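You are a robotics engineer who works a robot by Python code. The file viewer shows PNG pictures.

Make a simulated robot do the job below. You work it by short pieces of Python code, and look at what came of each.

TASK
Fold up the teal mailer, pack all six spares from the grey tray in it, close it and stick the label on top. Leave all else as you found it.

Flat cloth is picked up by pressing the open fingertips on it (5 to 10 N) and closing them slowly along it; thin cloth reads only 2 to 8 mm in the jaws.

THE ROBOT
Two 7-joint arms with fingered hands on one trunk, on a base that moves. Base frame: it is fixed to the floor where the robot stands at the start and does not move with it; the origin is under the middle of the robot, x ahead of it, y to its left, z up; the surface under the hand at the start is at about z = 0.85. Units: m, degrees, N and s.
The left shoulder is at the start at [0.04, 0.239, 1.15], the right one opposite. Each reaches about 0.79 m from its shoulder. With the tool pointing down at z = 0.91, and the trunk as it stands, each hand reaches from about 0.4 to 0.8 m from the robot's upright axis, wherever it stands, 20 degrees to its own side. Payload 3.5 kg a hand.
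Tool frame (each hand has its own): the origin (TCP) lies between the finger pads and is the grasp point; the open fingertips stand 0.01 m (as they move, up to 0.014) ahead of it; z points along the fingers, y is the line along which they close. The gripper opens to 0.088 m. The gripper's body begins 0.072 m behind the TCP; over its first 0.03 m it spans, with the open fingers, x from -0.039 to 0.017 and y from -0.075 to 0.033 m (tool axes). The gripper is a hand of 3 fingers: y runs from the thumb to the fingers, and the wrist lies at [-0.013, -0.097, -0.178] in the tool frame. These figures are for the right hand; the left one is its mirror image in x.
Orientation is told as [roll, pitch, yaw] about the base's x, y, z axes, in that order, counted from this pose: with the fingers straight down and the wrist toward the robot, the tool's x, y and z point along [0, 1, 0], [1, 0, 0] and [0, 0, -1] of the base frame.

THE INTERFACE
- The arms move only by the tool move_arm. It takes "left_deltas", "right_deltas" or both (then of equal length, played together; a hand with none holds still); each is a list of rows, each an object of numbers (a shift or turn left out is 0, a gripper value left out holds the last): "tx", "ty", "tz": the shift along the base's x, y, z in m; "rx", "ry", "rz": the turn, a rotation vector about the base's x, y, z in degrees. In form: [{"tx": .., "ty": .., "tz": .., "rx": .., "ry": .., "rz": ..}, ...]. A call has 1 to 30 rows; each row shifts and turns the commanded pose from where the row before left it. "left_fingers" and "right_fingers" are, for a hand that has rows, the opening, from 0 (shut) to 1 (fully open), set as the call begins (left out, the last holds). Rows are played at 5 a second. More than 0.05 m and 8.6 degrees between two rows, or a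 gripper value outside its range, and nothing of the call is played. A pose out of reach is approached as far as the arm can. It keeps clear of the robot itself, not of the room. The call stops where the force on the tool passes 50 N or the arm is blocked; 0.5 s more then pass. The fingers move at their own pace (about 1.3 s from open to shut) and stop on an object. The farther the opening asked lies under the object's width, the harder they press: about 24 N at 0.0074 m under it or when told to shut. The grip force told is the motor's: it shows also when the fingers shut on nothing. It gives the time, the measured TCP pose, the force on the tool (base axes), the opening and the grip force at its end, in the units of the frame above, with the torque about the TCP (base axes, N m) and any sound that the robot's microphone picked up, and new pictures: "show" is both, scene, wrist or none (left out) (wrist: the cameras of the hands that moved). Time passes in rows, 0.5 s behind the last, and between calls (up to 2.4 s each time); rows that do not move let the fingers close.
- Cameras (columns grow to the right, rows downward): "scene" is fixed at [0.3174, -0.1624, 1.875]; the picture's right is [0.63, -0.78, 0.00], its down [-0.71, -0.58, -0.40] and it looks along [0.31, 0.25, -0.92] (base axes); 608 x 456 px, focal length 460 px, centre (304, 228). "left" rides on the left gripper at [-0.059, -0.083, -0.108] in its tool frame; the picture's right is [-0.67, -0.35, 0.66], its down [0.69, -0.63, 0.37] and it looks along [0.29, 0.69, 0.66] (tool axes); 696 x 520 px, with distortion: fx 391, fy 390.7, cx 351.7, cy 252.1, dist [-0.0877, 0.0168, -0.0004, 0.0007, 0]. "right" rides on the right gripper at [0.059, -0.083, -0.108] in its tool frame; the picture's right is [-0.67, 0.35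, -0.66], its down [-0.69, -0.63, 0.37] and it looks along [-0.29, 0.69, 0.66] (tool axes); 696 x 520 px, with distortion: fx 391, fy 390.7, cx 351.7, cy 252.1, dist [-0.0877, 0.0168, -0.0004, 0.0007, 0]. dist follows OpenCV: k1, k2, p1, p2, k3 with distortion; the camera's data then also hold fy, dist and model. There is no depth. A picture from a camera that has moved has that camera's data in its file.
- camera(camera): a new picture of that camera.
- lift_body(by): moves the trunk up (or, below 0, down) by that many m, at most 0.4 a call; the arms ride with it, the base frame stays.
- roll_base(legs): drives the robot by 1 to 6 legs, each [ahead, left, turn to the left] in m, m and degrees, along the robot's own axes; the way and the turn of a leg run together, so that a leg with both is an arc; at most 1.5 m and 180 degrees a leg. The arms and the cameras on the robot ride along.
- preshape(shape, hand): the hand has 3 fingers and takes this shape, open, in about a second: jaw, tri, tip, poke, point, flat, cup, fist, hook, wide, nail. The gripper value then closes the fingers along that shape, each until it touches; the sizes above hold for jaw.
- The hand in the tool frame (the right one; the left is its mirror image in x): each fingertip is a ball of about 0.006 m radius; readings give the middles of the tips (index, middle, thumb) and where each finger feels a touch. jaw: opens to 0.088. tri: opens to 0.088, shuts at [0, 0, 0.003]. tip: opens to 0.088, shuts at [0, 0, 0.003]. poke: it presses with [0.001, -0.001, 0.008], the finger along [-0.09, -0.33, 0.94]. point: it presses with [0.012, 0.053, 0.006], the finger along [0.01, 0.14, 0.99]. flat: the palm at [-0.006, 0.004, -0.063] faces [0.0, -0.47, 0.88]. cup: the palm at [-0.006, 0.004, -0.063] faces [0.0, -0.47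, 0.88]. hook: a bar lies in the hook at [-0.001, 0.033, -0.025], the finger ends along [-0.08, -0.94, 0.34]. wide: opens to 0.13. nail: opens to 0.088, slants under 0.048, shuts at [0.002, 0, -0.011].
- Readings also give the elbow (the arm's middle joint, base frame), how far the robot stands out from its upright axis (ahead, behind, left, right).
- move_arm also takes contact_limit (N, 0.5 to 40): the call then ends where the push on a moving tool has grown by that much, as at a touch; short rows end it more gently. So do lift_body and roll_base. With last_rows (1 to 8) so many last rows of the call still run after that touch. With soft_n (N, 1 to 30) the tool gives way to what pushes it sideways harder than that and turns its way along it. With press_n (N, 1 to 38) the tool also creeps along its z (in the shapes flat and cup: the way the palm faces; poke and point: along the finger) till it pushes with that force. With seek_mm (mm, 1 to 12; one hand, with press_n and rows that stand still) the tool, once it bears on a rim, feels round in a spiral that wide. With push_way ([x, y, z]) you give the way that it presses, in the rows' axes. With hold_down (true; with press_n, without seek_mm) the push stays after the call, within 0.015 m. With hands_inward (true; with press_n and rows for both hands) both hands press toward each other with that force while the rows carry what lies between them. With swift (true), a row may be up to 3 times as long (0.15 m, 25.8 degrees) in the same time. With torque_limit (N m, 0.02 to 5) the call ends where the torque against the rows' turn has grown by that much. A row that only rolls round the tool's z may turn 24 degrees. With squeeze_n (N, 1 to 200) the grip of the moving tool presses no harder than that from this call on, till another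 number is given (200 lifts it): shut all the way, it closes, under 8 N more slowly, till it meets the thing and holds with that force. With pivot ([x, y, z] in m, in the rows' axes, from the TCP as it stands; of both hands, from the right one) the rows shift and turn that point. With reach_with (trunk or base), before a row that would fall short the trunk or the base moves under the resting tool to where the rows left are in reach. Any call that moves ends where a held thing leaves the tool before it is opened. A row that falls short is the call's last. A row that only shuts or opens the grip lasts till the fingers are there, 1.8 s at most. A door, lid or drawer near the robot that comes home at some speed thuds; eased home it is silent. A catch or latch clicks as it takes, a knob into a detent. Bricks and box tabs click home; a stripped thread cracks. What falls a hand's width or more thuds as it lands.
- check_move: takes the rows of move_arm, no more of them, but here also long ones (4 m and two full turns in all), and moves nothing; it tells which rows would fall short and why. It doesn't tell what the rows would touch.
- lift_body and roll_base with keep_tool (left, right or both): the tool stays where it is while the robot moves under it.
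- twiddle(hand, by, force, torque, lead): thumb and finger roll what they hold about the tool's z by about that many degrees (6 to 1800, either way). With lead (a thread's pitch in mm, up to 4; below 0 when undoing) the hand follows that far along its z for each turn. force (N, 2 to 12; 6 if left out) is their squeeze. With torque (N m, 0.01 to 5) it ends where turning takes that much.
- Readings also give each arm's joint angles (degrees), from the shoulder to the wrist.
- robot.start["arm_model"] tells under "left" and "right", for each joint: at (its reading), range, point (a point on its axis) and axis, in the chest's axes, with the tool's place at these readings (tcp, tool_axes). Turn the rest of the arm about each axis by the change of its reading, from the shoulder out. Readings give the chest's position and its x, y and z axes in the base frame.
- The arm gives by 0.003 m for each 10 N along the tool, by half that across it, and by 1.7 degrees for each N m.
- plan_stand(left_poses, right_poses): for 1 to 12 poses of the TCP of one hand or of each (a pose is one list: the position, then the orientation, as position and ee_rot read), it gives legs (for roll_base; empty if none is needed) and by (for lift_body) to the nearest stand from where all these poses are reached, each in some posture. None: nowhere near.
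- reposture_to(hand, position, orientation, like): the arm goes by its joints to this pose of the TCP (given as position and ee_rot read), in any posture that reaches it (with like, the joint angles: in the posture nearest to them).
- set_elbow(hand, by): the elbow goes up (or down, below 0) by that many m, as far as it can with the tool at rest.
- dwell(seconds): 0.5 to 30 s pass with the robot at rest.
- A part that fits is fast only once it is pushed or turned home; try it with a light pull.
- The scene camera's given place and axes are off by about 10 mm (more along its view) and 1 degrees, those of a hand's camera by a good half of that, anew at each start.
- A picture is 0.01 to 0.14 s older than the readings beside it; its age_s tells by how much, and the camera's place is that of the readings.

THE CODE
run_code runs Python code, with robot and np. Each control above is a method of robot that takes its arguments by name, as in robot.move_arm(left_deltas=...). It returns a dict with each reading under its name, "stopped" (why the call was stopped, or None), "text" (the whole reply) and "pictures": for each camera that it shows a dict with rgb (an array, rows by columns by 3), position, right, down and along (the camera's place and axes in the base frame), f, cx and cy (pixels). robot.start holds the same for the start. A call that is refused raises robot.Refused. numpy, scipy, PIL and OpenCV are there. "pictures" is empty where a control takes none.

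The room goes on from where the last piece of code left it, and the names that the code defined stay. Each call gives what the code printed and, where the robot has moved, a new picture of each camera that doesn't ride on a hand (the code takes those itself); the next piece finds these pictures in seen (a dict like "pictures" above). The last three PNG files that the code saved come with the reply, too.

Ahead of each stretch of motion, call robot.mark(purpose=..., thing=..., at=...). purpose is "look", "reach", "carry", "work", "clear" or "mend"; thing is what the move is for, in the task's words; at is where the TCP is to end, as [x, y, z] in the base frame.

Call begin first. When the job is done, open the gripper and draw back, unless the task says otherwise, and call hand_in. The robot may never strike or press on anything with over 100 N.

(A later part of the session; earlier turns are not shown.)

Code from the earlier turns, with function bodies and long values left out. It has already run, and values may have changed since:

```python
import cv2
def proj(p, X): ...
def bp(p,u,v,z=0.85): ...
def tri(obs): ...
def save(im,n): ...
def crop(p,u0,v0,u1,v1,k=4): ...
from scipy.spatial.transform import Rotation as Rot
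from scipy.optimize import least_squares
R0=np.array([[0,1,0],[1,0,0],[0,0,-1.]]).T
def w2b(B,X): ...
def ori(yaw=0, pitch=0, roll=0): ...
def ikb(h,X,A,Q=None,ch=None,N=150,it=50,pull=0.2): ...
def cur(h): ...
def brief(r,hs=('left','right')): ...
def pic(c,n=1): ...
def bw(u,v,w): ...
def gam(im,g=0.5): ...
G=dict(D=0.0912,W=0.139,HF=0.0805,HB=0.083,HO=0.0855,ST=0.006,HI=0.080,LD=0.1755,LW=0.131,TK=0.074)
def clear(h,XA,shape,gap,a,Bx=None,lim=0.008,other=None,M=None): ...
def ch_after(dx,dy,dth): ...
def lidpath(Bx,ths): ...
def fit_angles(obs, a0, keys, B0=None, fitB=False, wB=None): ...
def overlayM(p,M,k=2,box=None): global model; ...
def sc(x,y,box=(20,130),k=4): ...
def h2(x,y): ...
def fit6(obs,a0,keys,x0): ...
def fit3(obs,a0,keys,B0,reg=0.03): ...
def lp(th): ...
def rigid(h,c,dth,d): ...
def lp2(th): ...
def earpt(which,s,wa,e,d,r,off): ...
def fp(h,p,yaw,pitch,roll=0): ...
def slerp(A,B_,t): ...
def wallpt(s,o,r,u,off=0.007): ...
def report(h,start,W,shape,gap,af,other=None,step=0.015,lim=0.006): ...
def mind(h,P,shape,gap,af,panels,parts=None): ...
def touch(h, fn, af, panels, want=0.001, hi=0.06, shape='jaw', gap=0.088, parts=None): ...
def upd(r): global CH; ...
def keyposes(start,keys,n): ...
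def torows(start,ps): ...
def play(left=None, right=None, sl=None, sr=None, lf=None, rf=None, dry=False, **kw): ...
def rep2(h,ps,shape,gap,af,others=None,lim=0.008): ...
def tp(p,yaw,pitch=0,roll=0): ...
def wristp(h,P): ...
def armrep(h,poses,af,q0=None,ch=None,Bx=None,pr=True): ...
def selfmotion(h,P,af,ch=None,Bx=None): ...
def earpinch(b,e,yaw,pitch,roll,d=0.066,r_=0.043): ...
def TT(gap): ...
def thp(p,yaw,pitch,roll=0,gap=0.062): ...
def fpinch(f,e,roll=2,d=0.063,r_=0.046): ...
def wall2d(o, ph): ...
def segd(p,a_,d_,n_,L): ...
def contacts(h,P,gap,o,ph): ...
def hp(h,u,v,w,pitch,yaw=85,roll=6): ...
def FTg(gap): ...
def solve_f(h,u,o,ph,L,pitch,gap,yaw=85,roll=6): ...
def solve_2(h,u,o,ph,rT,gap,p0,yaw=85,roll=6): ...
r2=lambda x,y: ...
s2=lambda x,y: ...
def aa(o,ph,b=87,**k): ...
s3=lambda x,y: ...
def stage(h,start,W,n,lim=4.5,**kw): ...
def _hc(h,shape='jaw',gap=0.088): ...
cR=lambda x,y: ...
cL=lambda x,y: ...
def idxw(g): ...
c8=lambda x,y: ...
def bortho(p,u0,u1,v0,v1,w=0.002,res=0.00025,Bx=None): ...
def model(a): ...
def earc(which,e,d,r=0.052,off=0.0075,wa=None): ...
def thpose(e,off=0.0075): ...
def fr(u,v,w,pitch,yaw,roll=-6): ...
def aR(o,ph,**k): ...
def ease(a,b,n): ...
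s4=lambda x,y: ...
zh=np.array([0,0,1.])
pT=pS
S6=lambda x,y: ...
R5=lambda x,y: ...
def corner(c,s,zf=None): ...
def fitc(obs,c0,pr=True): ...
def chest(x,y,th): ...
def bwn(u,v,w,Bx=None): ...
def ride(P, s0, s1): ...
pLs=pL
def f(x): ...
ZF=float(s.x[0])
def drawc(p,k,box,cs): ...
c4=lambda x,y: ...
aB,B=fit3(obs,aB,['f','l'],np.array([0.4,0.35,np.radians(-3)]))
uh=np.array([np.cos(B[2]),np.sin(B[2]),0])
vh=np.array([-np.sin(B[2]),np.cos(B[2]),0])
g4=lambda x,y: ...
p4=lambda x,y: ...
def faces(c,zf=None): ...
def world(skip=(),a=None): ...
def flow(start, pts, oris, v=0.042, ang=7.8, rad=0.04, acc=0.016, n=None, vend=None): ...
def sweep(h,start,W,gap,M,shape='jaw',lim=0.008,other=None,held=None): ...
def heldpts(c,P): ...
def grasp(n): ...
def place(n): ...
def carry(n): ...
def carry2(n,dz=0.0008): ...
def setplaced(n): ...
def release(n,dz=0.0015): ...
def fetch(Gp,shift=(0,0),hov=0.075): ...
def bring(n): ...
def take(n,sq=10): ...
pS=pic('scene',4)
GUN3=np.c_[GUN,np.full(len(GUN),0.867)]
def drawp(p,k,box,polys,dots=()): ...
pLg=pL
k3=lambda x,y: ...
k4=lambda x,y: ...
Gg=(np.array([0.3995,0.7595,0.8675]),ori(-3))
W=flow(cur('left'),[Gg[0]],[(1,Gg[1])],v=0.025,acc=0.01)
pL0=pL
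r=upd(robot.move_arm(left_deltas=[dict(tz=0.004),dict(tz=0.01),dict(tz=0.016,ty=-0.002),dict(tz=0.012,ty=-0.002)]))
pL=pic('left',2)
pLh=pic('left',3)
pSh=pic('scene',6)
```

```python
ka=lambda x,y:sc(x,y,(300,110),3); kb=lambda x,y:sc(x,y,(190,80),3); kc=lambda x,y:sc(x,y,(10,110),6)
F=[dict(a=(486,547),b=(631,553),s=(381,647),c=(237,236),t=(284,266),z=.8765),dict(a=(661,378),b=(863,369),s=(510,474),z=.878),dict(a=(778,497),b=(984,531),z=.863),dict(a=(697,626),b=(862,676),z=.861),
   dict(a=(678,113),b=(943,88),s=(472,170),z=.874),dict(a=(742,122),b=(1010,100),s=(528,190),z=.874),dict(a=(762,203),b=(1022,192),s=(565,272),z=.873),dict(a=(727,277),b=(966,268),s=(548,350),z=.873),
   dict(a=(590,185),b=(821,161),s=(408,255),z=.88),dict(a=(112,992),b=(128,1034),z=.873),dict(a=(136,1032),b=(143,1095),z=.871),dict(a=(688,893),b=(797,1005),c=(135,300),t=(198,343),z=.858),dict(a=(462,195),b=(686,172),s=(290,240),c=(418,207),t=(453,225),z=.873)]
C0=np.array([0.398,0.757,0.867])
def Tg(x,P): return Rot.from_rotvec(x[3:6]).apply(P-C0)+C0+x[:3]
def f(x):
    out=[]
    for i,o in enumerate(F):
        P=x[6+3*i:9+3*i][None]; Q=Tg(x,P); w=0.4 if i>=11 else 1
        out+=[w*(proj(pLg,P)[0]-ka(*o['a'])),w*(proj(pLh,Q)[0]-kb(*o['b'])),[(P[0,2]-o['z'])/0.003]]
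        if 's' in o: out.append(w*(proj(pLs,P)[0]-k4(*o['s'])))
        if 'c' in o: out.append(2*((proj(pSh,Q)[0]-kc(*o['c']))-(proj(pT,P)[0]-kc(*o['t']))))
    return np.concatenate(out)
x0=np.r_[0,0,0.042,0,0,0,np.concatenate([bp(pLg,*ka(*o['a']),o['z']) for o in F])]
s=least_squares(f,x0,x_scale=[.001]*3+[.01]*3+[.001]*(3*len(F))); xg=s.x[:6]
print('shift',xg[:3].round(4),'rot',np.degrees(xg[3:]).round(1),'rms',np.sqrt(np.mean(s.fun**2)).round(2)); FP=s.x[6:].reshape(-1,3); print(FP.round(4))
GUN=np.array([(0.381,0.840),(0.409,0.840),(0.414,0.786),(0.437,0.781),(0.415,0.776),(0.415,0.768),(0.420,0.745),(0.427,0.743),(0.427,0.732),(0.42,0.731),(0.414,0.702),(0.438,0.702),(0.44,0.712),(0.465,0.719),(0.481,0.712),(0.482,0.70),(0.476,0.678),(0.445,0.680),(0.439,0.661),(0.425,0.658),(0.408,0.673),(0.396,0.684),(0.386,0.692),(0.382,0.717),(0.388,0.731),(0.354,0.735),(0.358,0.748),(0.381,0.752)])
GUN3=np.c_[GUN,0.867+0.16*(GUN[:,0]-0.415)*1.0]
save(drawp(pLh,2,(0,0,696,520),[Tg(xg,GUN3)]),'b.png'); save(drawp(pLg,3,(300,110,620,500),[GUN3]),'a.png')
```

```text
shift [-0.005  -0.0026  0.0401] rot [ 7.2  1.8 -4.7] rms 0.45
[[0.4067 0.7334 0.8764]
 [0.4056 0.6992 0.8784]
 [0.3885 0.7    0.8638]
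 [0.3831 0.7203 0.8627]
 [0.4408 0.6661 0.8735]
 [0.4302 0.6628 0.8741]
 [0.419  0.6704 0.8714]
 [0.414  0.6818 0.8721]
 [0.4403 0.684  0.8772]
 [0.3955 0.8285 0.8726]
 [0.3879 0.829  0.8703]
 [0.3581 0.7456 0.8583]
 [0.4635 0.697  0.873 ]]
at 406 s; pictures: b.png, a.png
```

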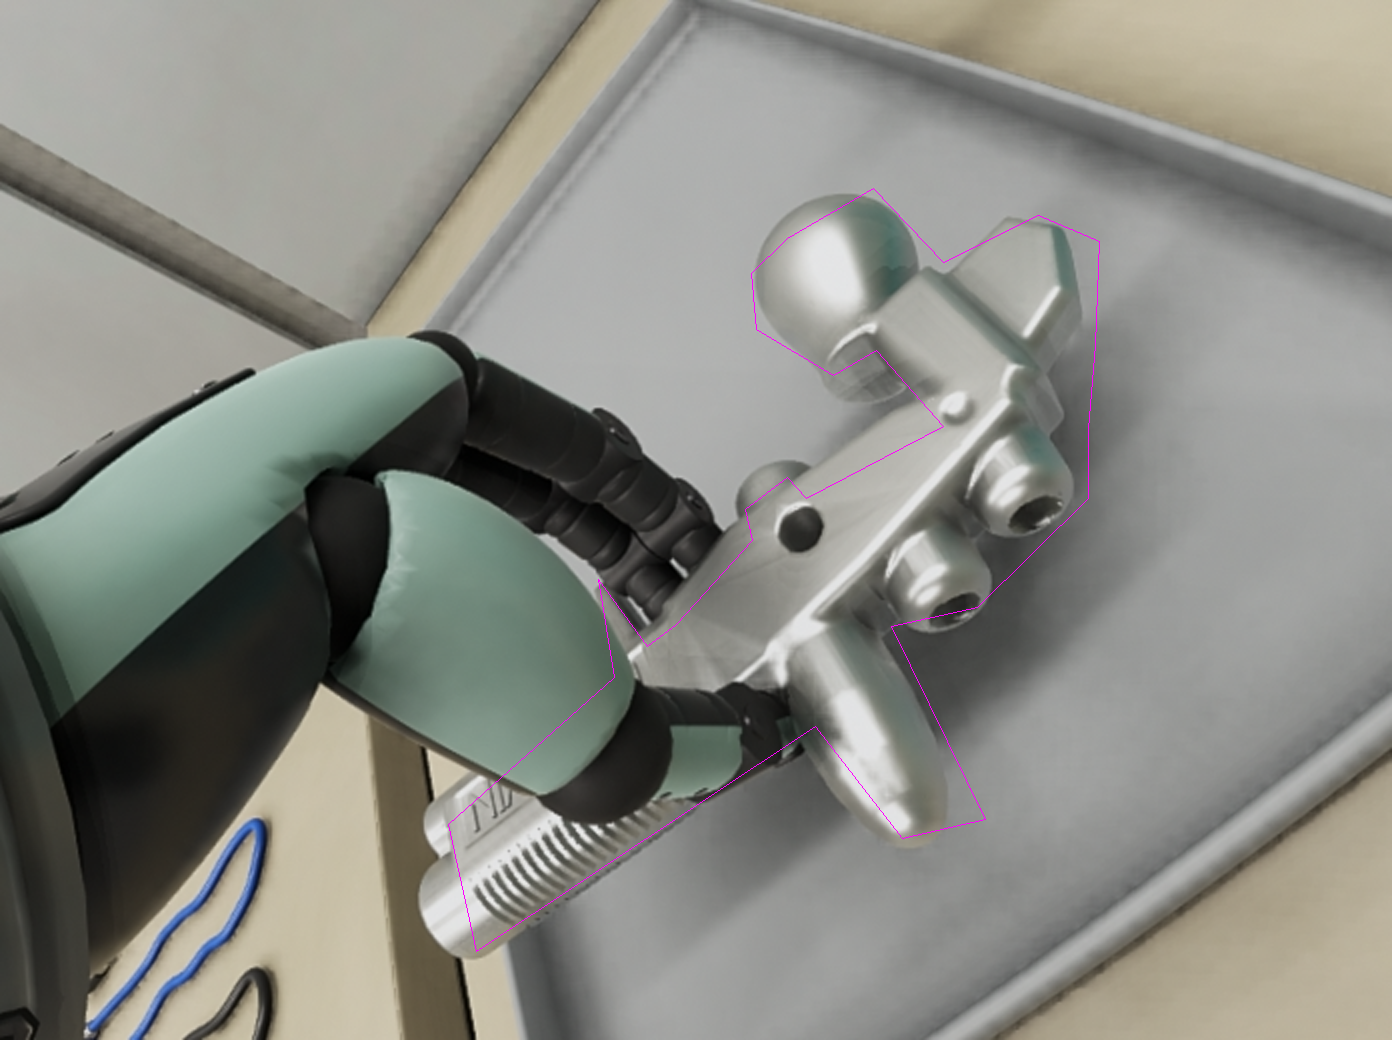

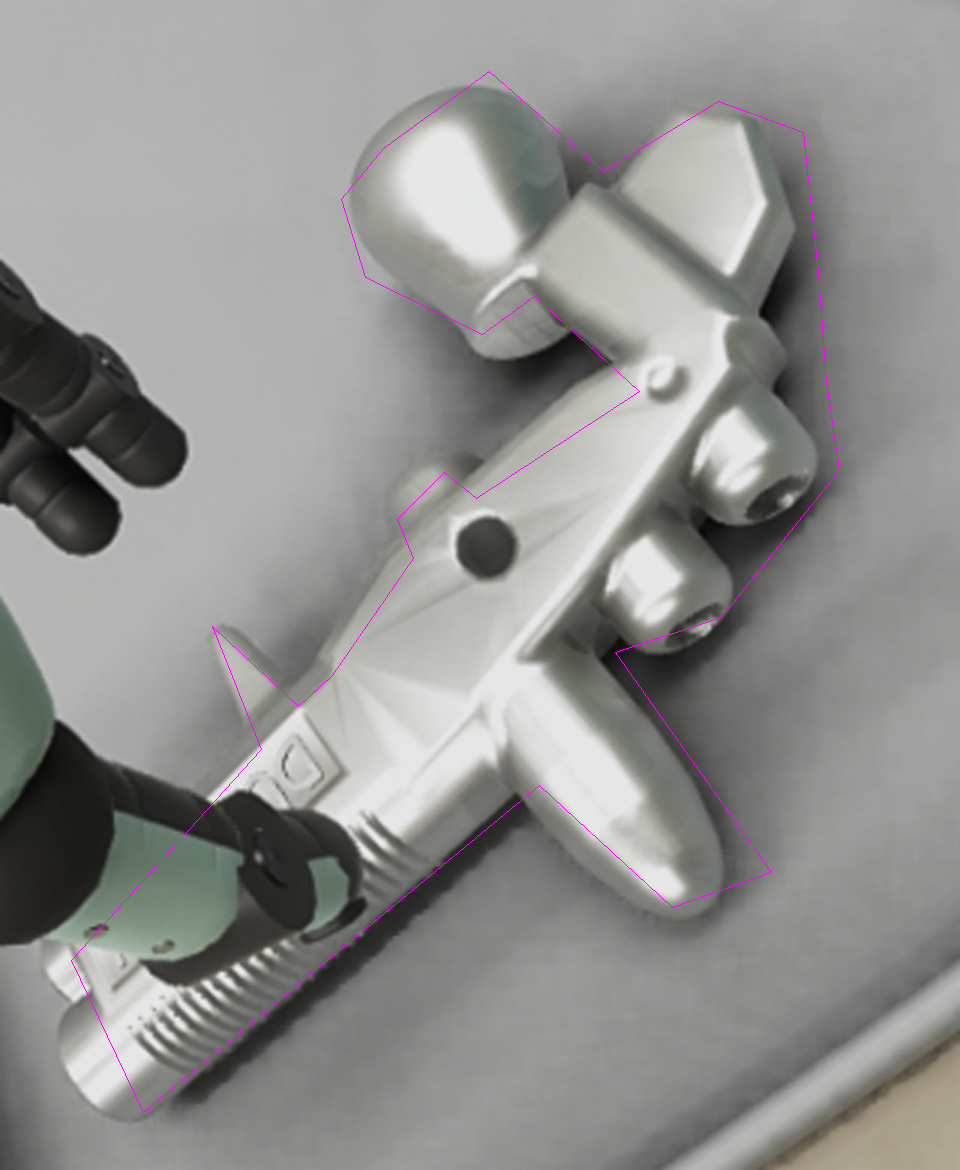

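```python
S=cur('left'); Rg=Rot.from_rotvec(xg[3:6]).as_matrix()
Rt_=Rot.from_euler('z',B[2]).as_matrix(); O0=np.array([0.405,0.735,ZF]); Ot=bw(-0.005,-0.045,0); Ot[2]=0.853
Rm=Rt_@Rg.T                       # turn from the held pose to the placed pose
Pg=(Ot+Rm@(S[0]-Tg(xg,O0[None])[0]),Rm@S[1]); print(Pg[0].round(4),w2b(B,Pg[0]).round(4),Rot.from_matrix(Pg[1]@R0.T).as_euler('xyz',degrees=True).round(1))
dense_=np.concatenate([GUN3[i]+np.linspace(0,1,4)[:-1,None]*(GUN3[(i+1)%len(GUN3)]-GUN3[i]) for i in range(len(GUN3))])
held=(Tg(xg,np.r_[dense_,dense_-[0,0,0.009]])-S[0])@S[1]
top=Pg[0].copy(); top[2]=0.985
W=flow(S,[S[0]+[0,-0.012,0.075],top,Pg[0]+[0,0,0.018]],[(0.7,Pg[1])],rad=[0.05,0.018],v=0.036,acc=0.01)
sweep('left',S,W+[Pg],0.03,world(),held=held,lim=0.012)
print(clear('left',Pg,'jaw',0.04,None,lim=0.01,M=world()))
play(left=W+[Pg],dry=True)
save(drawp(pS,4,(60,110,280,360),[Ot+(GUN3-O0)@Rt_.T]),'s.png')
```

```text
[0.3955 0.3323 0.871 ] [-0.0077 -0.0221  0.871 ] [-7.1 -1.9 -3.1]
  rows 20 {'held/blue': (9, 17), 'held/red': (9, 18), 'mid/red': (4, 20), 'held/yellow': (5, 20), 'mid/yellow': (10, 20), 'mtip/yellow': (11, 20), 'mtip/table': (12, 20), 'ttip/table': (12, 20)}
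{'mid/red0': 2, 'mid/red1': 2, 'mtip/red1': 9, 'mid/red4': 2, 'mtip/red4': 9, 'itip/yellow0': 10, 'mtip/yellow0': 7, 'mid/yellow0': 6, 'itip/yellow1': 10, 'mtip/yellow1': 7, 'mid/yellow1': 6, 'mid/yellow3': 6, 'mtip/yellow3': 7}
left rows 20 max step 0.035 0.7
every row is in reach
left fingertips at the last pose, as now bent (base frame): [[0.413, 0.325, 0.868], [0.413, 0.339, 0.867], [0.376, 0.331, 0.868]]
at 406 s; pictures: scene, s.png
```

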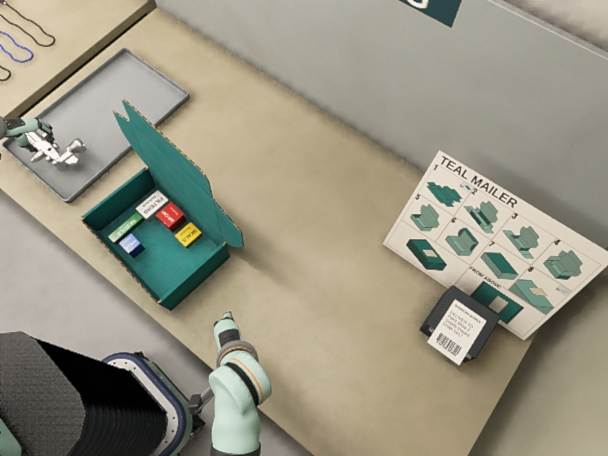

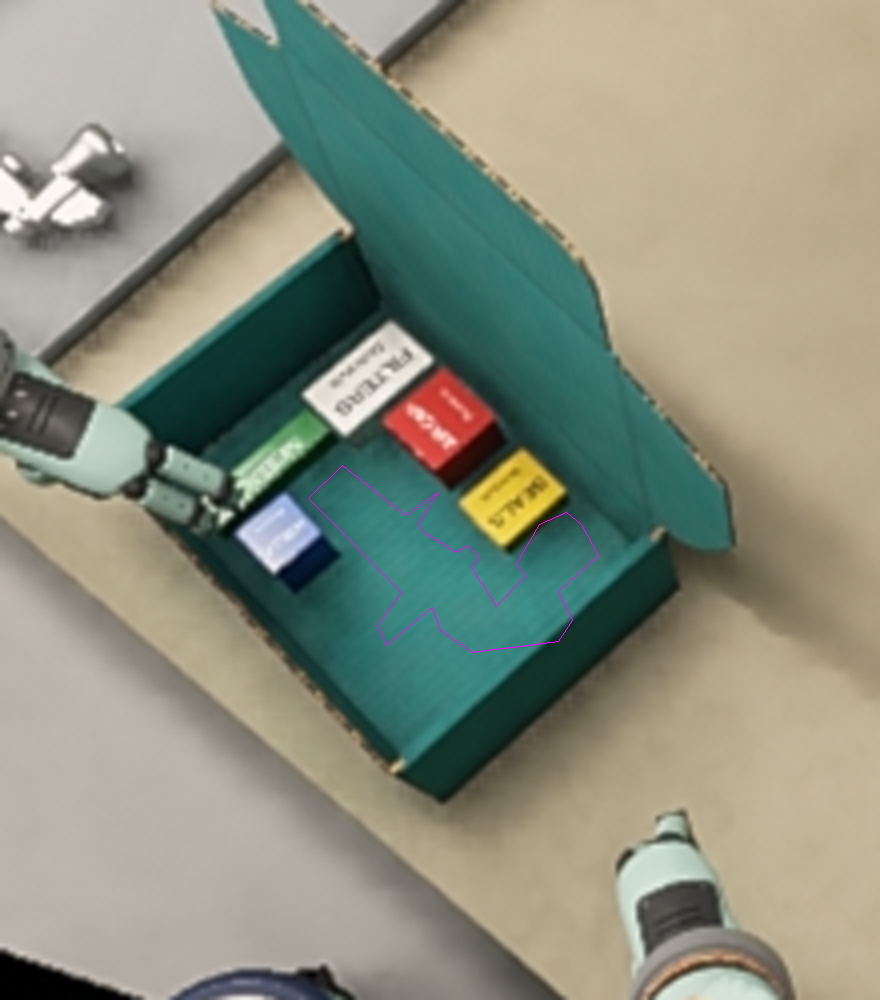

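```python
Ot=Ot-0.002*uh; Pg=(Pg[0]-0.002*uh,Pg[1]); top=Pg[0].copy(); top[2]=0.985
W=flow(S,[S[0]+[0,-0.012,0.075],top,Pg[0]+[0,0,0.04]],[(0.7,Pg[1])],rad=[0.05,0.018],v=0.036,acc=0.01)
robot.mark(purpose='carry',thing='silver spray gun spare',at=Pg[0].round(4).tolist())
r=play(left=W)
pL=pic('left',2); S2=cur('left'); g2=S2[0]+((Tg(xg,GUN3)-S[0])@S[1])@S2[1].T
save(drawp(pL,2,(0,0,696,520),[g2]),'l.png')
pS=pic('scene',4); save(drawp(pS,4,(60,110,280,360),[g2]),'s.png')
```

```text
left rows 18 max step 0.036 0.7
t 410.0 stopped: None
  left [0.3925, 0.3294, 0.9103] [-7.5, -1.9, -3.0] F [0.4, -0.6, -4.4] gap 0.0227 grip 23.9 q [69, 42, -62, 113, 67, -101, 116]
  | left_touch: [[-0.0052, 0.0148, 0.0035], [0.008, 0.0141, 0.0035], [-0.0017, -0.0167, 0.001]]
  | left joints allow a turn about the tool's z of: [310.0, -40.0]
   miss left [-1.  -3.1 -0.7] 0.4
at 410 s; pictures: scene, l.png, s.png
```

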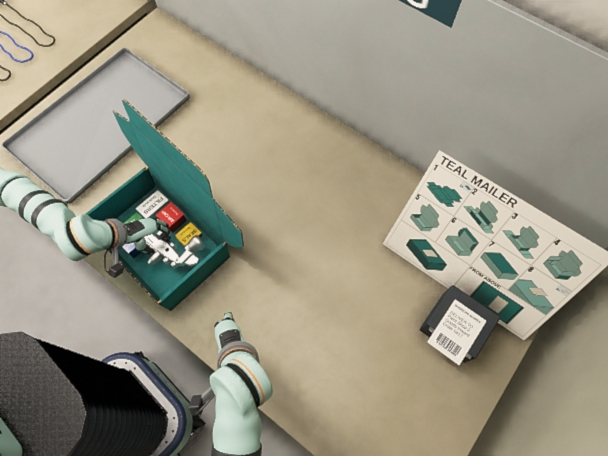

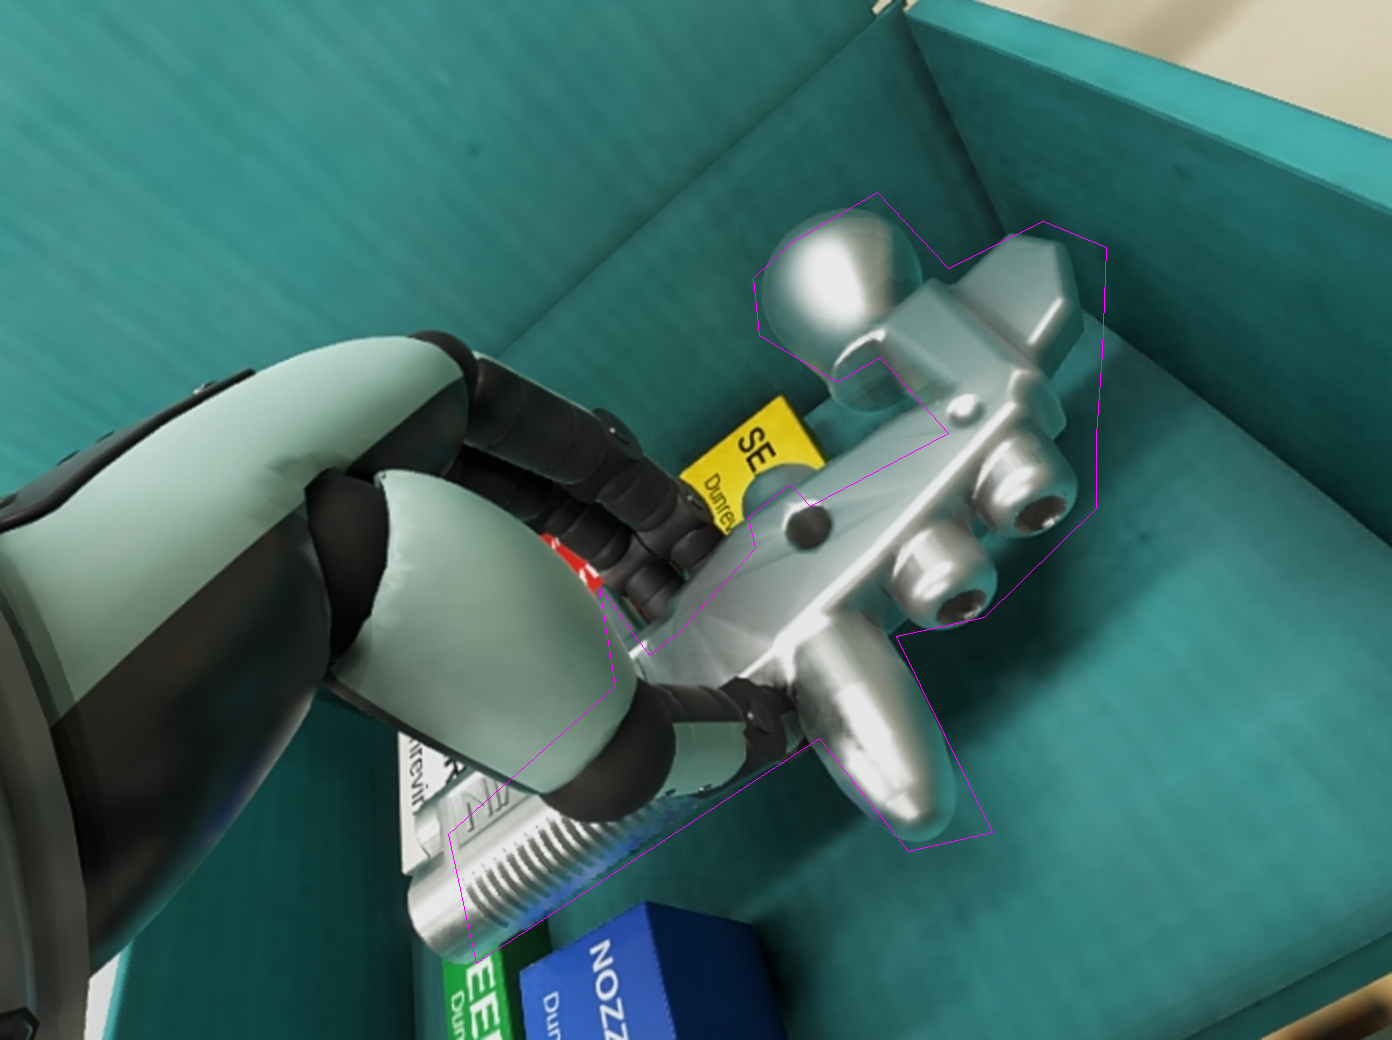

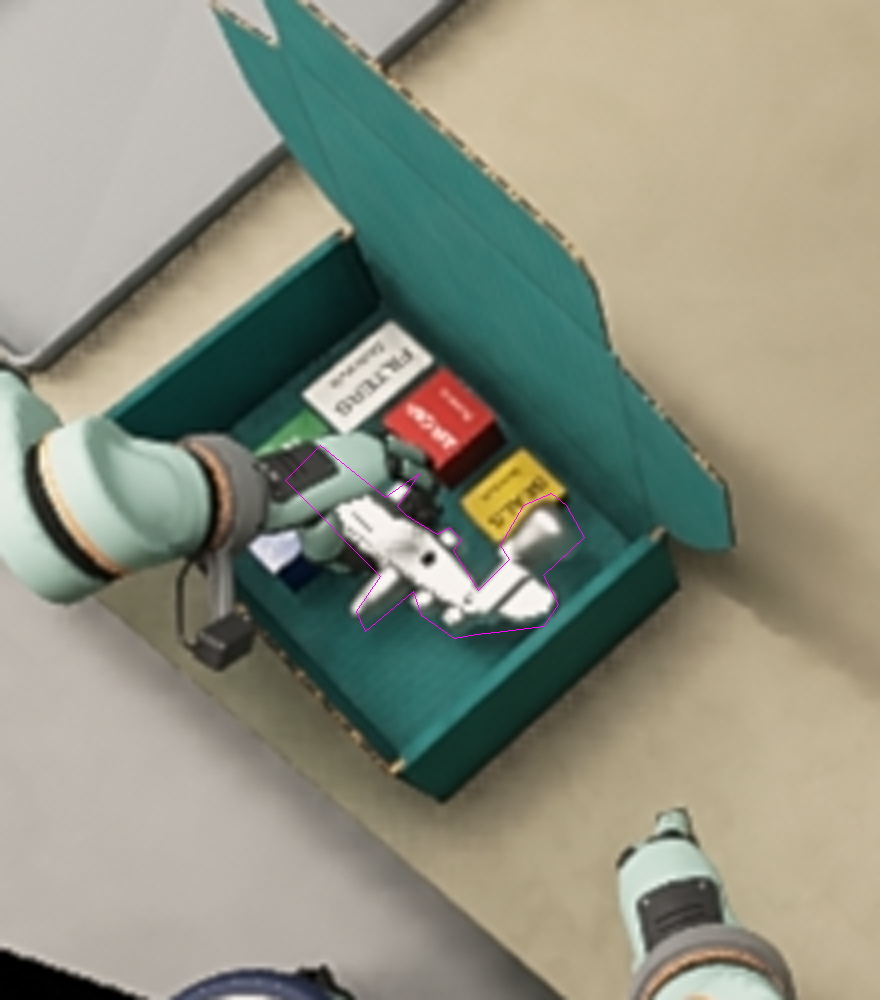

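```python
S2=cur('left'); Pe=(np.array([Pg[0][0]-0.0003,Pg[0][1]-0.001,0.870]),Rot.from_euler('x',-3,degrees=True).as_matrix()@S2[1])
W=keyposes(S2,[(4,(S2[0]+(Pe[0]-S2[0])*[1,1,0.5],Pe[1])),(8,Pe)],8)
robot.mark(purpose='carry',thing='silver spray gun spare',at=Pe[0].round(4).tolist())
r=play(left=W,contact_limit=5)
pL=pic('left',2); save(cv2.resize(gam(pL['rgb'],0.7),None,fx=1.6,fy=1.6,interpolation=cv2.INTER_CUBIC),'l.png')
pS=pic('scene',4); save(crop(pS,60,110,280,360,4),'s.png')
```

```text
left rows 8 max step 0.005 0.8
t 412.7 stopped: None
  left [0.3959, 0.3332, 0.8701] [-10.3, -2.3, -3.0] F [-0.7, -0.2, -2.9] gap 0.0225 grip 23.8 q [63, 42, -63, 111, 57, -93, 113]
  | left_touch: [[-0.0062, 0.0148, 0.0034], [0.0104, 0.0137, 0.0034], [-0.0016, -0.0159, 0.002]]
  | left joints allow a turn about the tool's z of: [60.0, -40.0]
   miss left [2.7 1.7 0.1] 0.3
at 413 s; pictures: scene, l.png, s.png
```

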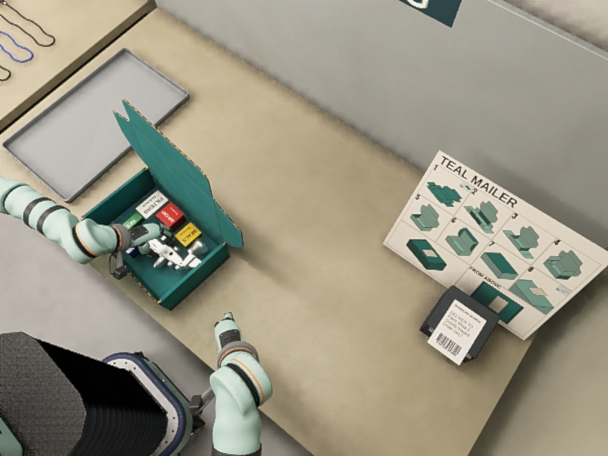

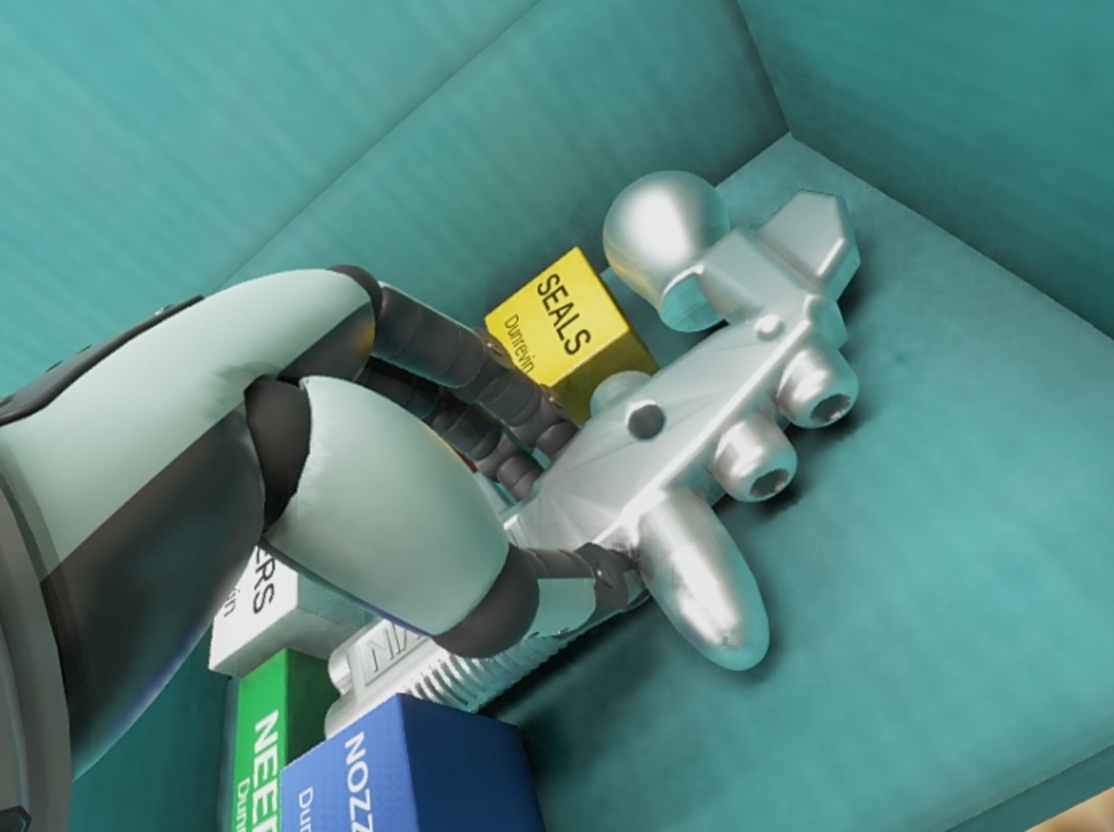

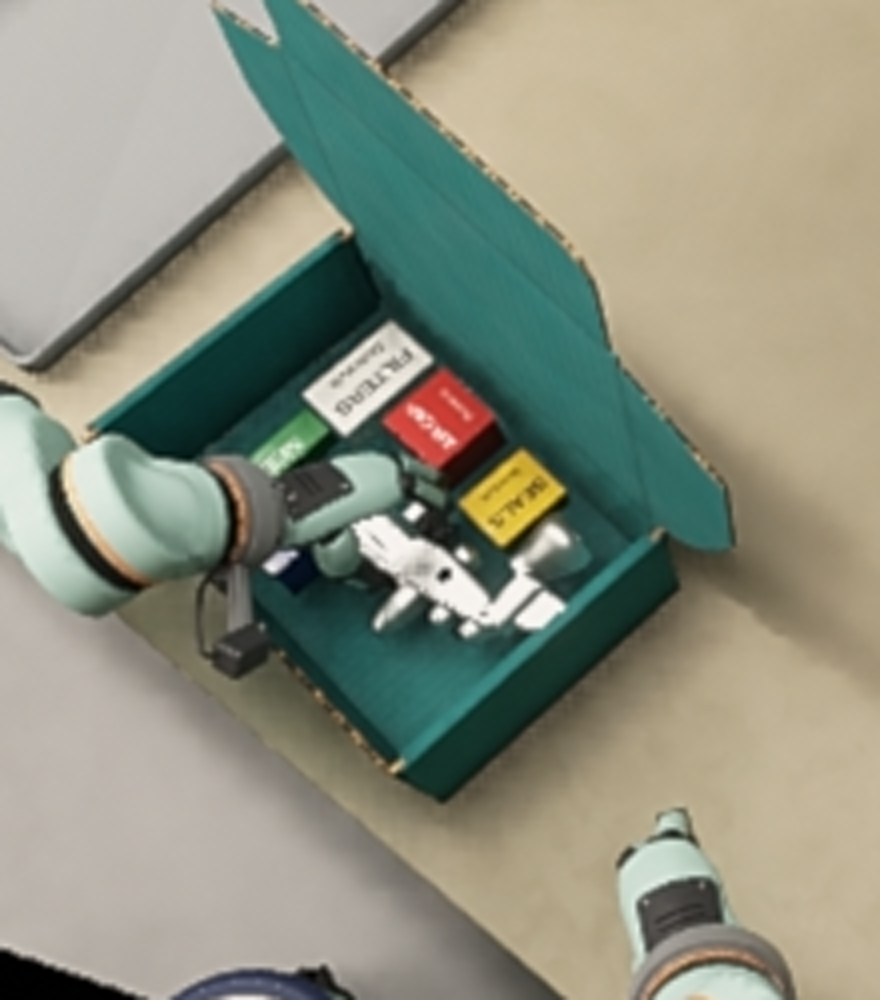

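```python
def lidf(lam):
    l=np.radians(lam); return bw(G['D'],0,G['HB']+0.0012),-uh*np.sin(l)+zh*np.cos(l),uh*np.cos(l)+zh*np.sin(l)
def flp(h,lam,phi,th,s=0.123,d=0.055,beta=45,back=0,off=0):
    sg=1 if h=='left' else -1; H,es,nl=lidf(lam); p,t,b=np.radians([phi,th,beta])
    ed=lambda a:sg*vh*np.cos(a)-nl*np.sin(a); en=lambda a:nl*np.cos(a)+sg*vh*np.sin(a)
    y=en(t); z=-ed(t)*np.cos(b)-es*np.sin(b); A=np.stack([np.cross(y,z),y,z],1)
    return (H+sg*G['LW']*vh+s*es+d*ed(p)+off*en(p)-A@np.array([0,-0.0005,0.002+back]),A)
def aL_(lam,phi=0,t=0): return dict(aB,l=lam,dL=phi,dR=phi,t=t)
thf=lambda p:np.interp(p,[0,8,45,70,98],[0,18,55,68,76])
lamf=lambda p:np.interp(p,[0,60,98],[-8,-8,-2])
PH=np.r_[2,6,12,19,27,36,45,54,63,72,80,88,94,98]; LM=np.r_[1,7,14,21,28,35,41,45]
FW={h:[flp(h,lamf(p),p,thf(p)) for p in PH] for h in('left','right')}; CW={h:[flp(h,l,98,76) for l in LM] for h in('left','right')}
ST_=[(lamf(p),p) for p in PH]+[(l,98) for l in LM]
for i in list(range(0,22,3))+[13,21]:
    l,p=ST_[i]; PL_,PR_=(FW['left']+CW['left'])[i],(FW['right']+CW['right'])[i]
    c=clear('left',PL_,'jaw',0.0,None,lim=0.012,other=('right',PR_,'jaw',0.0),M=world(a=aL_(l,p)))
    print(l.round(),p,{k:v for k,v in c.items() if 'tip/dL' not in k},'wristL',w2b(B,wristp('left',PL_)).round(3))
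S=cur('left'); A1={h:flp(h,-8,0,0) for h in FW}; A0={h:flp(h,-8,0,0,back=0.055) for h in FW}
top=S[0]-0.004*uh+0.008*vh; top[2]=0.985
WL=flow(S,[top,bw(0.04,0.20,0.235),A0['left'][0]+0.005*uh,A1['left'][0]],[(0.14,S[1]),(0.8,A1['left'][1])],rad=[0.03,0.05,0.02],v=0.04)
WR=flow(cur('right'),[bw(0.06,-0.26,0.235),A0['right'][0]+0.005*uh,A1['right'][0]],[(0.75,A1['right'][1])],rad=[0.05,0.02],n=len(WL))
M=world(a=aL_(-8)); sweep('left',S,WL,0.04,M,lim=0.012); sweep('right',cur('right'),WR,0.04,M,shape='wide',lim=0.012)
for h,W in(('left',WL),('right',WR)):
    print(h); armrep(h,[W[-1]]+FW[h][3::3]+[FW[h][-1]]+CW[h][2::3]+[CW[h][-1]],aL_(0,0))
rl=torows(cur('left'),WL[1::2]+[WL[-1]]+FW['left'][1::2]+CW['left'][1::2]); rr=torows(cur('right'),WR[1::2]+[WR[-1]]+FW['right'][1::2]+CW['right'][1::2])
print(len(rl),robot.check_move(left_deltas=rl,right_deltas=rr)['text'][:900])
```

```text
-8.0 2 {'thm/dL': 6, 'mid/dL': 7, 'idx/dL': 5} wristL [0.017 0.316 1.188]
-8.0 19 {'thm/dL': 7, 'mid/dL': 5, 'idx/dL': 4} wristL [-0.042  0.257  1.196]
-8.0 45 {'thm/dL': 7, 'mid/dL': 5, 'idx/dL': 4} wristL [-0.079  0.171  1.202]
-6.0 72 {'thm/dL': 4, 'mid/dL': 8, 'idx/dL': 5} wristL [-0.097  0.11   1.197]
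-3.0 94 {'thm/dL': 0, 'mid/dL': 11, 'idx/dL': 6} wristL [-0.109  0.071  1.185]
7 98 {'thm/dL': -1, 'mid/dL': 12, 'idx/dL': 6, 'wrist/other wrist': 24} wristL [-0.147  0.064  1.148]
28 98 {'thm/dL': -1, 'mid/dL': 12, 'idx/dL': 6, 'wrist/other wrist': 24} wristL [-0.208  0.064  1.048]
45 98 {'thm/dL': -1, 'mid/dL': 12, 'idx/dL': 6, 'wrist/other wrist': 24} wristL [-0.228  0.064  0.956]
-2.0 98 {'thm/dL': -1, 'mid/dL': 12, 'idx/dL': 6, 'wrist/other wrist': 24} wristL [-0.11   0.064  1.182]
45 98 {'thm/dL': -1, 'mid/dL': 12, 'idx/dL': 6, 'wrist/other wrist': 24} wristL [-0.228  0.064  0.956]
  rows 14 {'mid/red': (3, 1), 'mtip/red': (8, 1), 'itip/yellow': (11, 1), 'mtip/yellow': (10, 1), 'mid/yellow': (11, 1), 'itip/dL': (9, 11), 'mtip/dL': (8, 11)}
  rows 14 {}
left
   [0.529 0.533 1.057] [ 65  65 -36  73 123 -72  52] err 0.0 mar 41 elb [0.19 0.75 1.12] dL 129 table 233
   [0.51  0.532 1.06 ] [ 67  77 -47 101  88 -63 107] err 0.0 mar 43 elb [0.16 0.79 1.16] dL 142 table 276
   [0.488 0.52  1.063] [ 75  73 -54 114  78 -95 158] err 0.0 mar 14 elb [0.18 0.77 1.17] tuck 134 table 283
   [0.468 0.499 1.064] [  76   64  -54  117   85 -125  172] err 0.052 mar 0 elb [0.21 0.73 1.15] tuck 143 table 262
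   [0.456 0.479 1.061] [  76   64  -54  117   85 -125  172] err 0.12 mar 0 elb [0.22 0.72 1.17] tuck 156 table 277
   [0.455 0.476 1.06 ] [  76   64  -54  117   85 -125  172] err 0.132 mar 0 elb [0.23 0.71 1.18] tuck 157 table 287
   [0.422 0.478 1.041] [  40   26  -25  130   33 -144  172] err 0.001 mar 0 elb [0.16 0.63 0.93] oL 111 table 81
   [0.39  0.481 1.004] [  19   23  -32  132  -19 -102  165] err 0.0 mar 7 elb [0.05 0.64 0.87] front 102 table 117
   [0.379 0.482 0.983] [  9  19 -31 126 -44 -82 169] err 0.0 mar 3 elb [-0.    0.63  0.86] front 89 table 86
right
   [0.498 0.156 1.057] [ 70  51 -38  84 100 -70  78] err 0.0 mar 60 elb [ 0.17 -0.11  1.1 ] dR 129 table 224
   [0.48  0.161 1.06 ] [ 75  55 -49 104  76 -84 134] err 0.0 mar 38 elb [ 0.17 -0.12  1.13] dR 142 table 250
   [0.46  0.176 1.063] [  79   43  -51  107   82 -127  172] err 0.027 mar 0 elb [ 0.2  -0.06  1.12] tuck 134 table 233
   [0.444 0.2   1.064] [  79   43  -51  107   82 -127  172] err 0.129 mar 0 elb [ 0.21 -0.03  1.23] tuck 143 table 302
   [0.435 0.221 1.061] [  79   43  -51  107   82 -127  172] err 0.169 mar 0 elb [0.21 0.02 1.29] tuck 156 table 290
   [0.434 0.225 1.06 ] [  79   43  -51  107   82 -127  172] err 0.174 mar 0 elb [0.21 0.03 1.3 ] tuck 157 table 287
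   [0.402 0.228 1.041] [  79   43  -51  107   82 -127  172] err 0.294 mar 0 elb [0.22 0.02 1.25] front 155 table 224
   [0.369 0.231 1.004] [  29    0  -46  113  -32 -113  169] err 0.0 mar 3 elb [0.05 0.1  0.87] front 102 table 126
   [0.359 0.231 0.983] [ 18  -3 -45 108 -57 -93 172] err 0.004 mar 0 elb [-0.01  0.11  0.85] front 89 table 94
19 every row is in reach
left fingertips at the last pose, as now bent (base frame): [[0.385, 0.497, 0.991], [0.385, 0.499, 0.976], [0.375, 0.464, 0.981]]
right fingertips at the last pose, as now bent (base frame): [[0.364, 0.208, 0.992], [0.365, 0.205, 0.977], [0.36, 0.258, 0.978]]
at 413 s; pictures: scene
```

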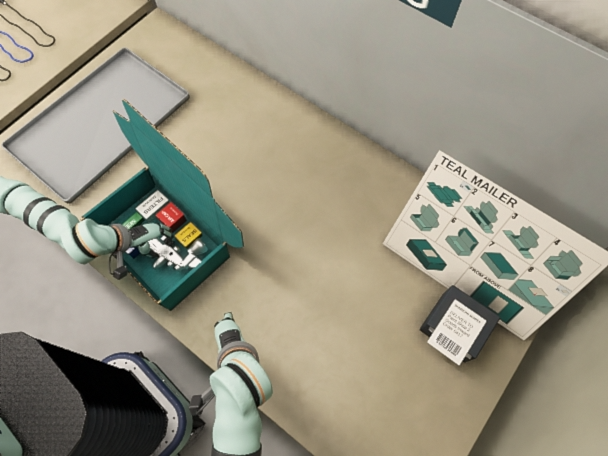

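```python
def sols(h,P,N=300):
    Q,e,m,el=ikb(h,P[0],P[1],N=N,it=45,pull=0.0); ok=(e<0.002)
    return Q[ok],m[ok],el[ok]
def show(h,P,tag):
    Q,m,el=sols(h,P); k=(Q[:,5]<0)&(m>5)&(Q[:,1]>-10)&(Q[:,0]<120)
    Q,m,el=Q[k],m[k],el[k]
    if not len(Q): print(tag,'none'); return
    o=np.argsort(el[:,2]); idx=o[np.linspace(0,len(o)-1,5).astype(int)]
    print(tag); 
    for i in idx: print('     ',Q[i].round().astype(int),'mar',round(m[i]),'elb',el[i].round(2))
for beta,th in((45,76),(20,70),(20,55)):
    for lam in(-2,42):
        show('right',flp('right',lam,98,th,beta=beta),f'R beta {beta} th {th} lam {lam}')
```

```text
R beta 45 th 76 lam -2
      [  98   33  -73  102  111 -155 -125] mar 9 elb [0.23 0.02 1.18]
      [  98   33  -74  102  111 -154 -125] mar 10 elb [0.23 0.02 1.19]
      [ 104   34  -81  102  108 -143 -130] mar 21 elb [0.23 0.02 1.22]
      [ 115   35  -94  102  106 -126 -135] mar 37 elb [0.22 0.03 1.27]
      [ 117   35  -97  102  106 -122 -136] mar 36 elb [0.22 0.04 1.28]
R beta 45 th 76 lam 42
      [ 16  -8 -42 109 -59 -89 166] mar 6 elb [-0.02  0.13  0.85]
      [  39   12  -59  110  -15 -133 -163] mar 9 elb [0.09 0.04 0.89]
      [  45   16  -65  111    0 -146 -149] mar 18 elb [0.12 0.03 0.92]
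      [  47   17  -66  111    6 -151 -144] mar 13 elb [0.13 0.03 0.92]
      [  49   18  -68  111   14 -158 -137] mar 6 elb [0.14 0.03 0.93]
R beta 20 th 70 lam -2
      [  41   -8  -25  112  -12 -111  147] mar 15 elb [0.1  0.14 0.91]
      [  58   18  -45  113   34 -143 -165] mar 7 elb [0.18 0.03 0.98]
      [  67   26  -54  114   53 -152 -145] mar 12 elb [0.2  0.   1.03]
      [  81   34  -69  114   71 -153 -125] mar 11 elb [ 0.22 -0.01  1.1 ]
      [ 115   35 -105  114   82 -125 -111] mar 30 elb [0.22 0.03 1.26]
R beta 20 th 70 lam 42
      [  11   -5  -36  100  -94  -65 -164] mar 8 elb [-0.05  0.12  0.85]
      [  21    7  -48  101  -72  -86 -161] mar 11 elb [0.01 0.06 0.85]
      [  45   22  -73  102  -28 -128 -138] mar 34 elb [0.11 0.   0.92]
      [  51   23  -79  102  -15 -140 -128] mar 24 elb [ 0.14 -0.    0.94]
      [  57   24  -85  102    1 -153 -114] mar 11 elb [0.16 0.   0.96]
R beta 20 th 55 lam -2
      [ 36  -8 -18 119  -2 -97 127] mar 15 elb [0.08 0.13 0.89]
      [  45   12  -30  120   16 -112  155] mar 17 elb [0.13 0.04 0.92]
      [  69   39  -58  121   44 -121 -162] mar 10 elb [ 0.19 -0.06  1.06]
      [  85   46  -76  122   52 -118 -146] mar 22 elb [ 0.21 -0.06  1.14]
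      [ 103   47  -96  122   57 -111 -133] mar 22 elb [ 0.21 -0.04  1.22]
R beta 20 th 55 lam 42
      [   4   -5  -28  107 -112  -36 -167] mar 5 elb [-0.08  0.11  0.84]
      [   3   -8  -26  107 -119  -33 -164] mar 8 elb [-0.08  0.13  0.85]
      [  47   32  -77  109  -35 -113 -147] mar 25 elb [ 0.12 -0.05  0.95]
      [  60   34  -91  109  -14 -133 -130] mar 31 elb [ 0.16 -0.04  0.99]
      [  73   32 -105  109   18 -159 -101] mar 5 elb [ 0.2  -0.02  1.04]
at 413 s; pictures: none, as the robot has not moved
```

```python
def best(h,P,q7=(40,172),N=160):
    rng=np.random.default_rng(1); lo=np.array([-10,-15,-80,60,-100,-150,q7[0]]); hi=np.array([90,70,0,135,120,-30,q7[1]])
    Q,e,m,el=ikb(h,P[0],P[1],Q=rng.uniform(lo,hi,(N,7)),it=35,pull=0.0)
    k=(e<0.002)&(Q[:,5]<0)&(Q[:,6]>q7[0]-40)&(Q[:,0]<125)
    if not k.any(): return None
    i=np.where(k)[0][np.argmax(m[k])]; return Q[i].round().astype(int).tolist(),int(round(m[i])),el[i].round(2).tolist()
for h in('right','left'):
  for beta in(15,30,45):
    for th in(50,62,74):
        print(h,beta,th,'lam-2',best(h,flp(h,-2,98,th,beta=beta)),'| lam42',best(h,flp(h,42,98,th,beta=beta+25)))
```

```text
right 15 50 lam-2 ([35, 0, -20, 121, 3, -90, 131], 23, [0.08, 0.09, 0.89]) | lam42 ([9, 3, -36, 119, -61, -51, 141], 25, [-0.06, 0.08, 0.84])
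right 15 62 lam-2 ([39, 1, -28, 117, -5, -104, 149], 23, [0.1, 0.09, 0.9]) | lam42 ([9, -5, -37, 114, -69, -61, 154], 18, [-0.06, 0.12, 0.85])
right 15 74 lam-2 ([41, -7, -29, 110, -17, -111, 156], 16, [0.1, 0.13, 0.9]) | lam42 ([6, -16, -36, 108, -79, -66, 164], 7, [-0.06, 0.17, 0.86])
right 30 50 lam-2 ([45, 2, -19, 119, 21, -116, 136], 25, [0.12, 0.09, 0.92]) | lam42 ([13, -1, -38, 122, -44, -71, 125], 22, [-0.03, 0.1, 0.85])
right 30 62 lam-2 ([47, -2, -23, 115, 11, -125, 147], 21, [0.13, 0.11, 0.92]) | lam42 ([21, 1, -44, 118, -40, -94, 147], 24, [0.0, 0.09, 0.85])
right 30 74 lam-2 ([49, -8, -24, 108, 3, -132, 157], 15, [0.13, 0.14, 0.93]) | lam42 ([20, -8, -42, 113, -46, -99, 156], 15, [-0.0, 0.13, 0.86])
right 45 50 lam-2 ([54, 1, -17, 113, 39, -140, 143], 24, [0.16, 0.1, 0.95]) | lam42 ([24, -1, -41, 122, -28, -101, 125], 22, [0.02, 0.1, 0.86])
right 45 62 lam-2 ([55, -6, -17, 108, 27, -146, 150], 17, [0.15, 0.14, 0.95]) | lam42 ([31, 1, -45, 118, -18, -122, 148], 24, [0.06, 0.1, 0.87])
right 45 74 lam-2 ([57, -11, -17, 101, 21, -153, 161], 11, [0.15, 0.17, 0.96]) | lam42 ([30, -8, -41, 113, -23, -125, 156], 15, [0.05, 0.14, 0.88])
left 15 50 lam-2 ([27, 18, 0, 129, 29, -84, 121], 15, [0.1, 0.62, 0.89]) | lam42 ([-4, -6, -2, 129, -2, -19, 71], 15, [-0.08, 0.52, 0.85])
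left 15 62 lam-2 ([28, 1, 0, 129, 9, -88, 118], 15, [0.09, 0.53, 0.87]) | lam42 ([-4, -7, -9, 128, -48, -27, 121], 16, [-0.08, 0.52, 0.85])
left 15 74 lam-2 ([30, -5, -4, 126, -10, -90, 124], 18, [0.09, 0.5, 0.88]) | lam42 ([-1, -4, -17, 126, -60, -47, 148], 18, [-0.07, 0.52, 0.85])
left 30 50 lam-2 ([36, 19, 0, 127, 42, -110, 124], 17, [0.14, 0.61, 0.91]) | lam42 ([-1, -12, -3, 135, -7, -40, 70], 9, [-0.07, 0.49, 0.85])
left 30 62 lam-2 ([38, 4, 0, 127, 22, -115, 122], 17, [0.13, 0.54, 0.9]) | lam42 ([0, -12, -10, 133, -31, -47, 100], 11, [-0.07, 0.49, 0.85])
left 30 74 lam-2 ([39, -3, -2, 124, 3, -116, 126], 20, [0.13, 0.5, 0.9]) | lam42 ([3, -10, -16, 131, -42, -62, 124], 13, [-0.05, 0.49, 0.85])
left 45 50 lam-2 ([45, 17, 1, 122, 54, -136, 129], 22, [0.18, 0.59, 0.94]) | lam42 ([5, -12, -8, 137, -16, -65, 78], 7, [-0.04, 0.49, 0.85])
left 45 62 lam-2 ([47, 5, 1, 121, 35, -140, 129], 23, [0.17, 0.53, 0.93]) | lam42 ([7, -14, -12, 135, -27, -72, 95], 9, [-0.03, 0.47, 0.85])
left 45 74 lam-2 ([49, -1, 0, 118, 20, -142, 134], 22, [0.17, 0.49, 0.93]) | lam42 ([11, -11, -16, 133, -30, -86, 115], 11, [-0.01, 0.48, 0.85])
at 413 s; pictures: none, as the robot has not moved
```

```python
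FP_=dict(s=0.118,d=0.060)
thf=lambda p:np.interp(p,[0,8,35,65,100],[0,16,44,60,70])
lamf=lambda p:np.interp(p,[0,60,100],[-8,-8,-3])
PH=np.r_[2,5,10,16,23,31,39,47,55,63,71,79,86,92,97,100]; LM=np.r_[0,5,11,18,25,32,38,43,45]
FW={h:[flp(h,lamf(p),p,thf(p),beta=35,**FP_) for p in PH] for h in('left','right')}
CW={h:[flp(h,l,100,70,beta=35+17*(l+3)/48,**FP_) for l in LM] for h in('left','right')}
S=cur('left'); A1={h:flp(h,-8,0,0,beta=35,**FP_) for h in FW}; A0={h:flp(h,-8,0,0,beta=35,back=0.05,**FP_) for h in FW}
top=S[0]-0.004*uh+0.008*vh; top[2]=0.985
WL=flow(S,[top,bw(0.035,0.225,0.215),A0['left'][0]+0.008*uh,A1['left'][0]],[(0.14,S[1]),(0.8,A1['left'][1])],rad=[0.03,0.05,0.018],v=0.04)
WR=flow(cur('right'),[bw(0.06,-0.27,0.225),A0['right'][0]+0.008*uh,A1['right'][0]],[(0.75,A1['right'][1])],rad=[0.05,0.018],n=len(WL))
M=world(a=aL_(-8)); sweep('left',S,WL,0.04,M,lim=0.014); sweep('right',cur('right'),WR,0.04,M,shape='wide',lim=0.014)
ST_=[(lamf(p),p) for p in PH]+[(l,100) for l in LM]
for i in (8,15,20,24):
    l,p=ST_[i]; PL_,PR_=(FW['left']+CW['left'])[i],(FW['right']+CW['right'])[i]
    print(round(l),p,{k:v for k,v in clear('left',PL_,'jaw',0.0,None,lim=0.015,other=('right',PR_,'jaw',0.0),M=world(a=aL_(l,p))).items() if 'tip/dL' not in k})
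rl=torows(cur('left'),WL[2::3]+[WL[-1]]+FW['left']+CW['left']); rr=torows(cur('right'),WR[2::3]+[WR[-1]]+FW['right']+CW['right'])
print(len(rl),robot.check_move(left_deltas=rl[:30],right_deltas=rr[:30])['text'][:900])
play(left=WL,right=WR,dry=True)
```

```text
rows 15 {'mid/red': (3, 1), 'mtip/red': (8, 1), 'itip/yellow': (11, 1), 'mtip/yellow': (10, 1), 'mid/yellow': (11, 1)}
  rows 15 {}
-8 55 {'thm/dL': 5, 'mid/dL': 8, 'idx/dL': 5}
-3 100 {'thm/dL': -1, 'mid/dL': 13, 'idx/dL': 7}
25 100 {'thm/dL': -1, 'mid/dL': 13, 'idx/dL': 6}
45 100 {'thm/dL': -1, 'mid/dL': 13, 'idx/dL': 5}
31 every row is in reach
left fingertips at the last pose, as now bent (base frame): [[0.389, 0.493, 0.989], [0.387, 0.496, 0.975], [0.376, 0.461, 0.978]]
right fingertips at the last pose, as now bent (base frame): [[0.369, 0.212, 0.991], [0.367, 0.207, 0.977], [0.36, 0.26, 0.974]]
left rows 15 max step 0.038 5.5
right rows 15 max step 0.027 7.3
every row is in reach
left fingertips at the last pose, as now bent (base frame): [[0.545, 0.531, 1.052], [0.543, 0.54, 1.04], [0.51, 0.537, 1.055]]
right fingertips at the last pose, as now bent (base frame): [[0.523, 0.155, 1.051], [0.522, 0.147, 1.039], [0.472, 0.156, 1.054]]
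at 413 s; pictures: scene
```

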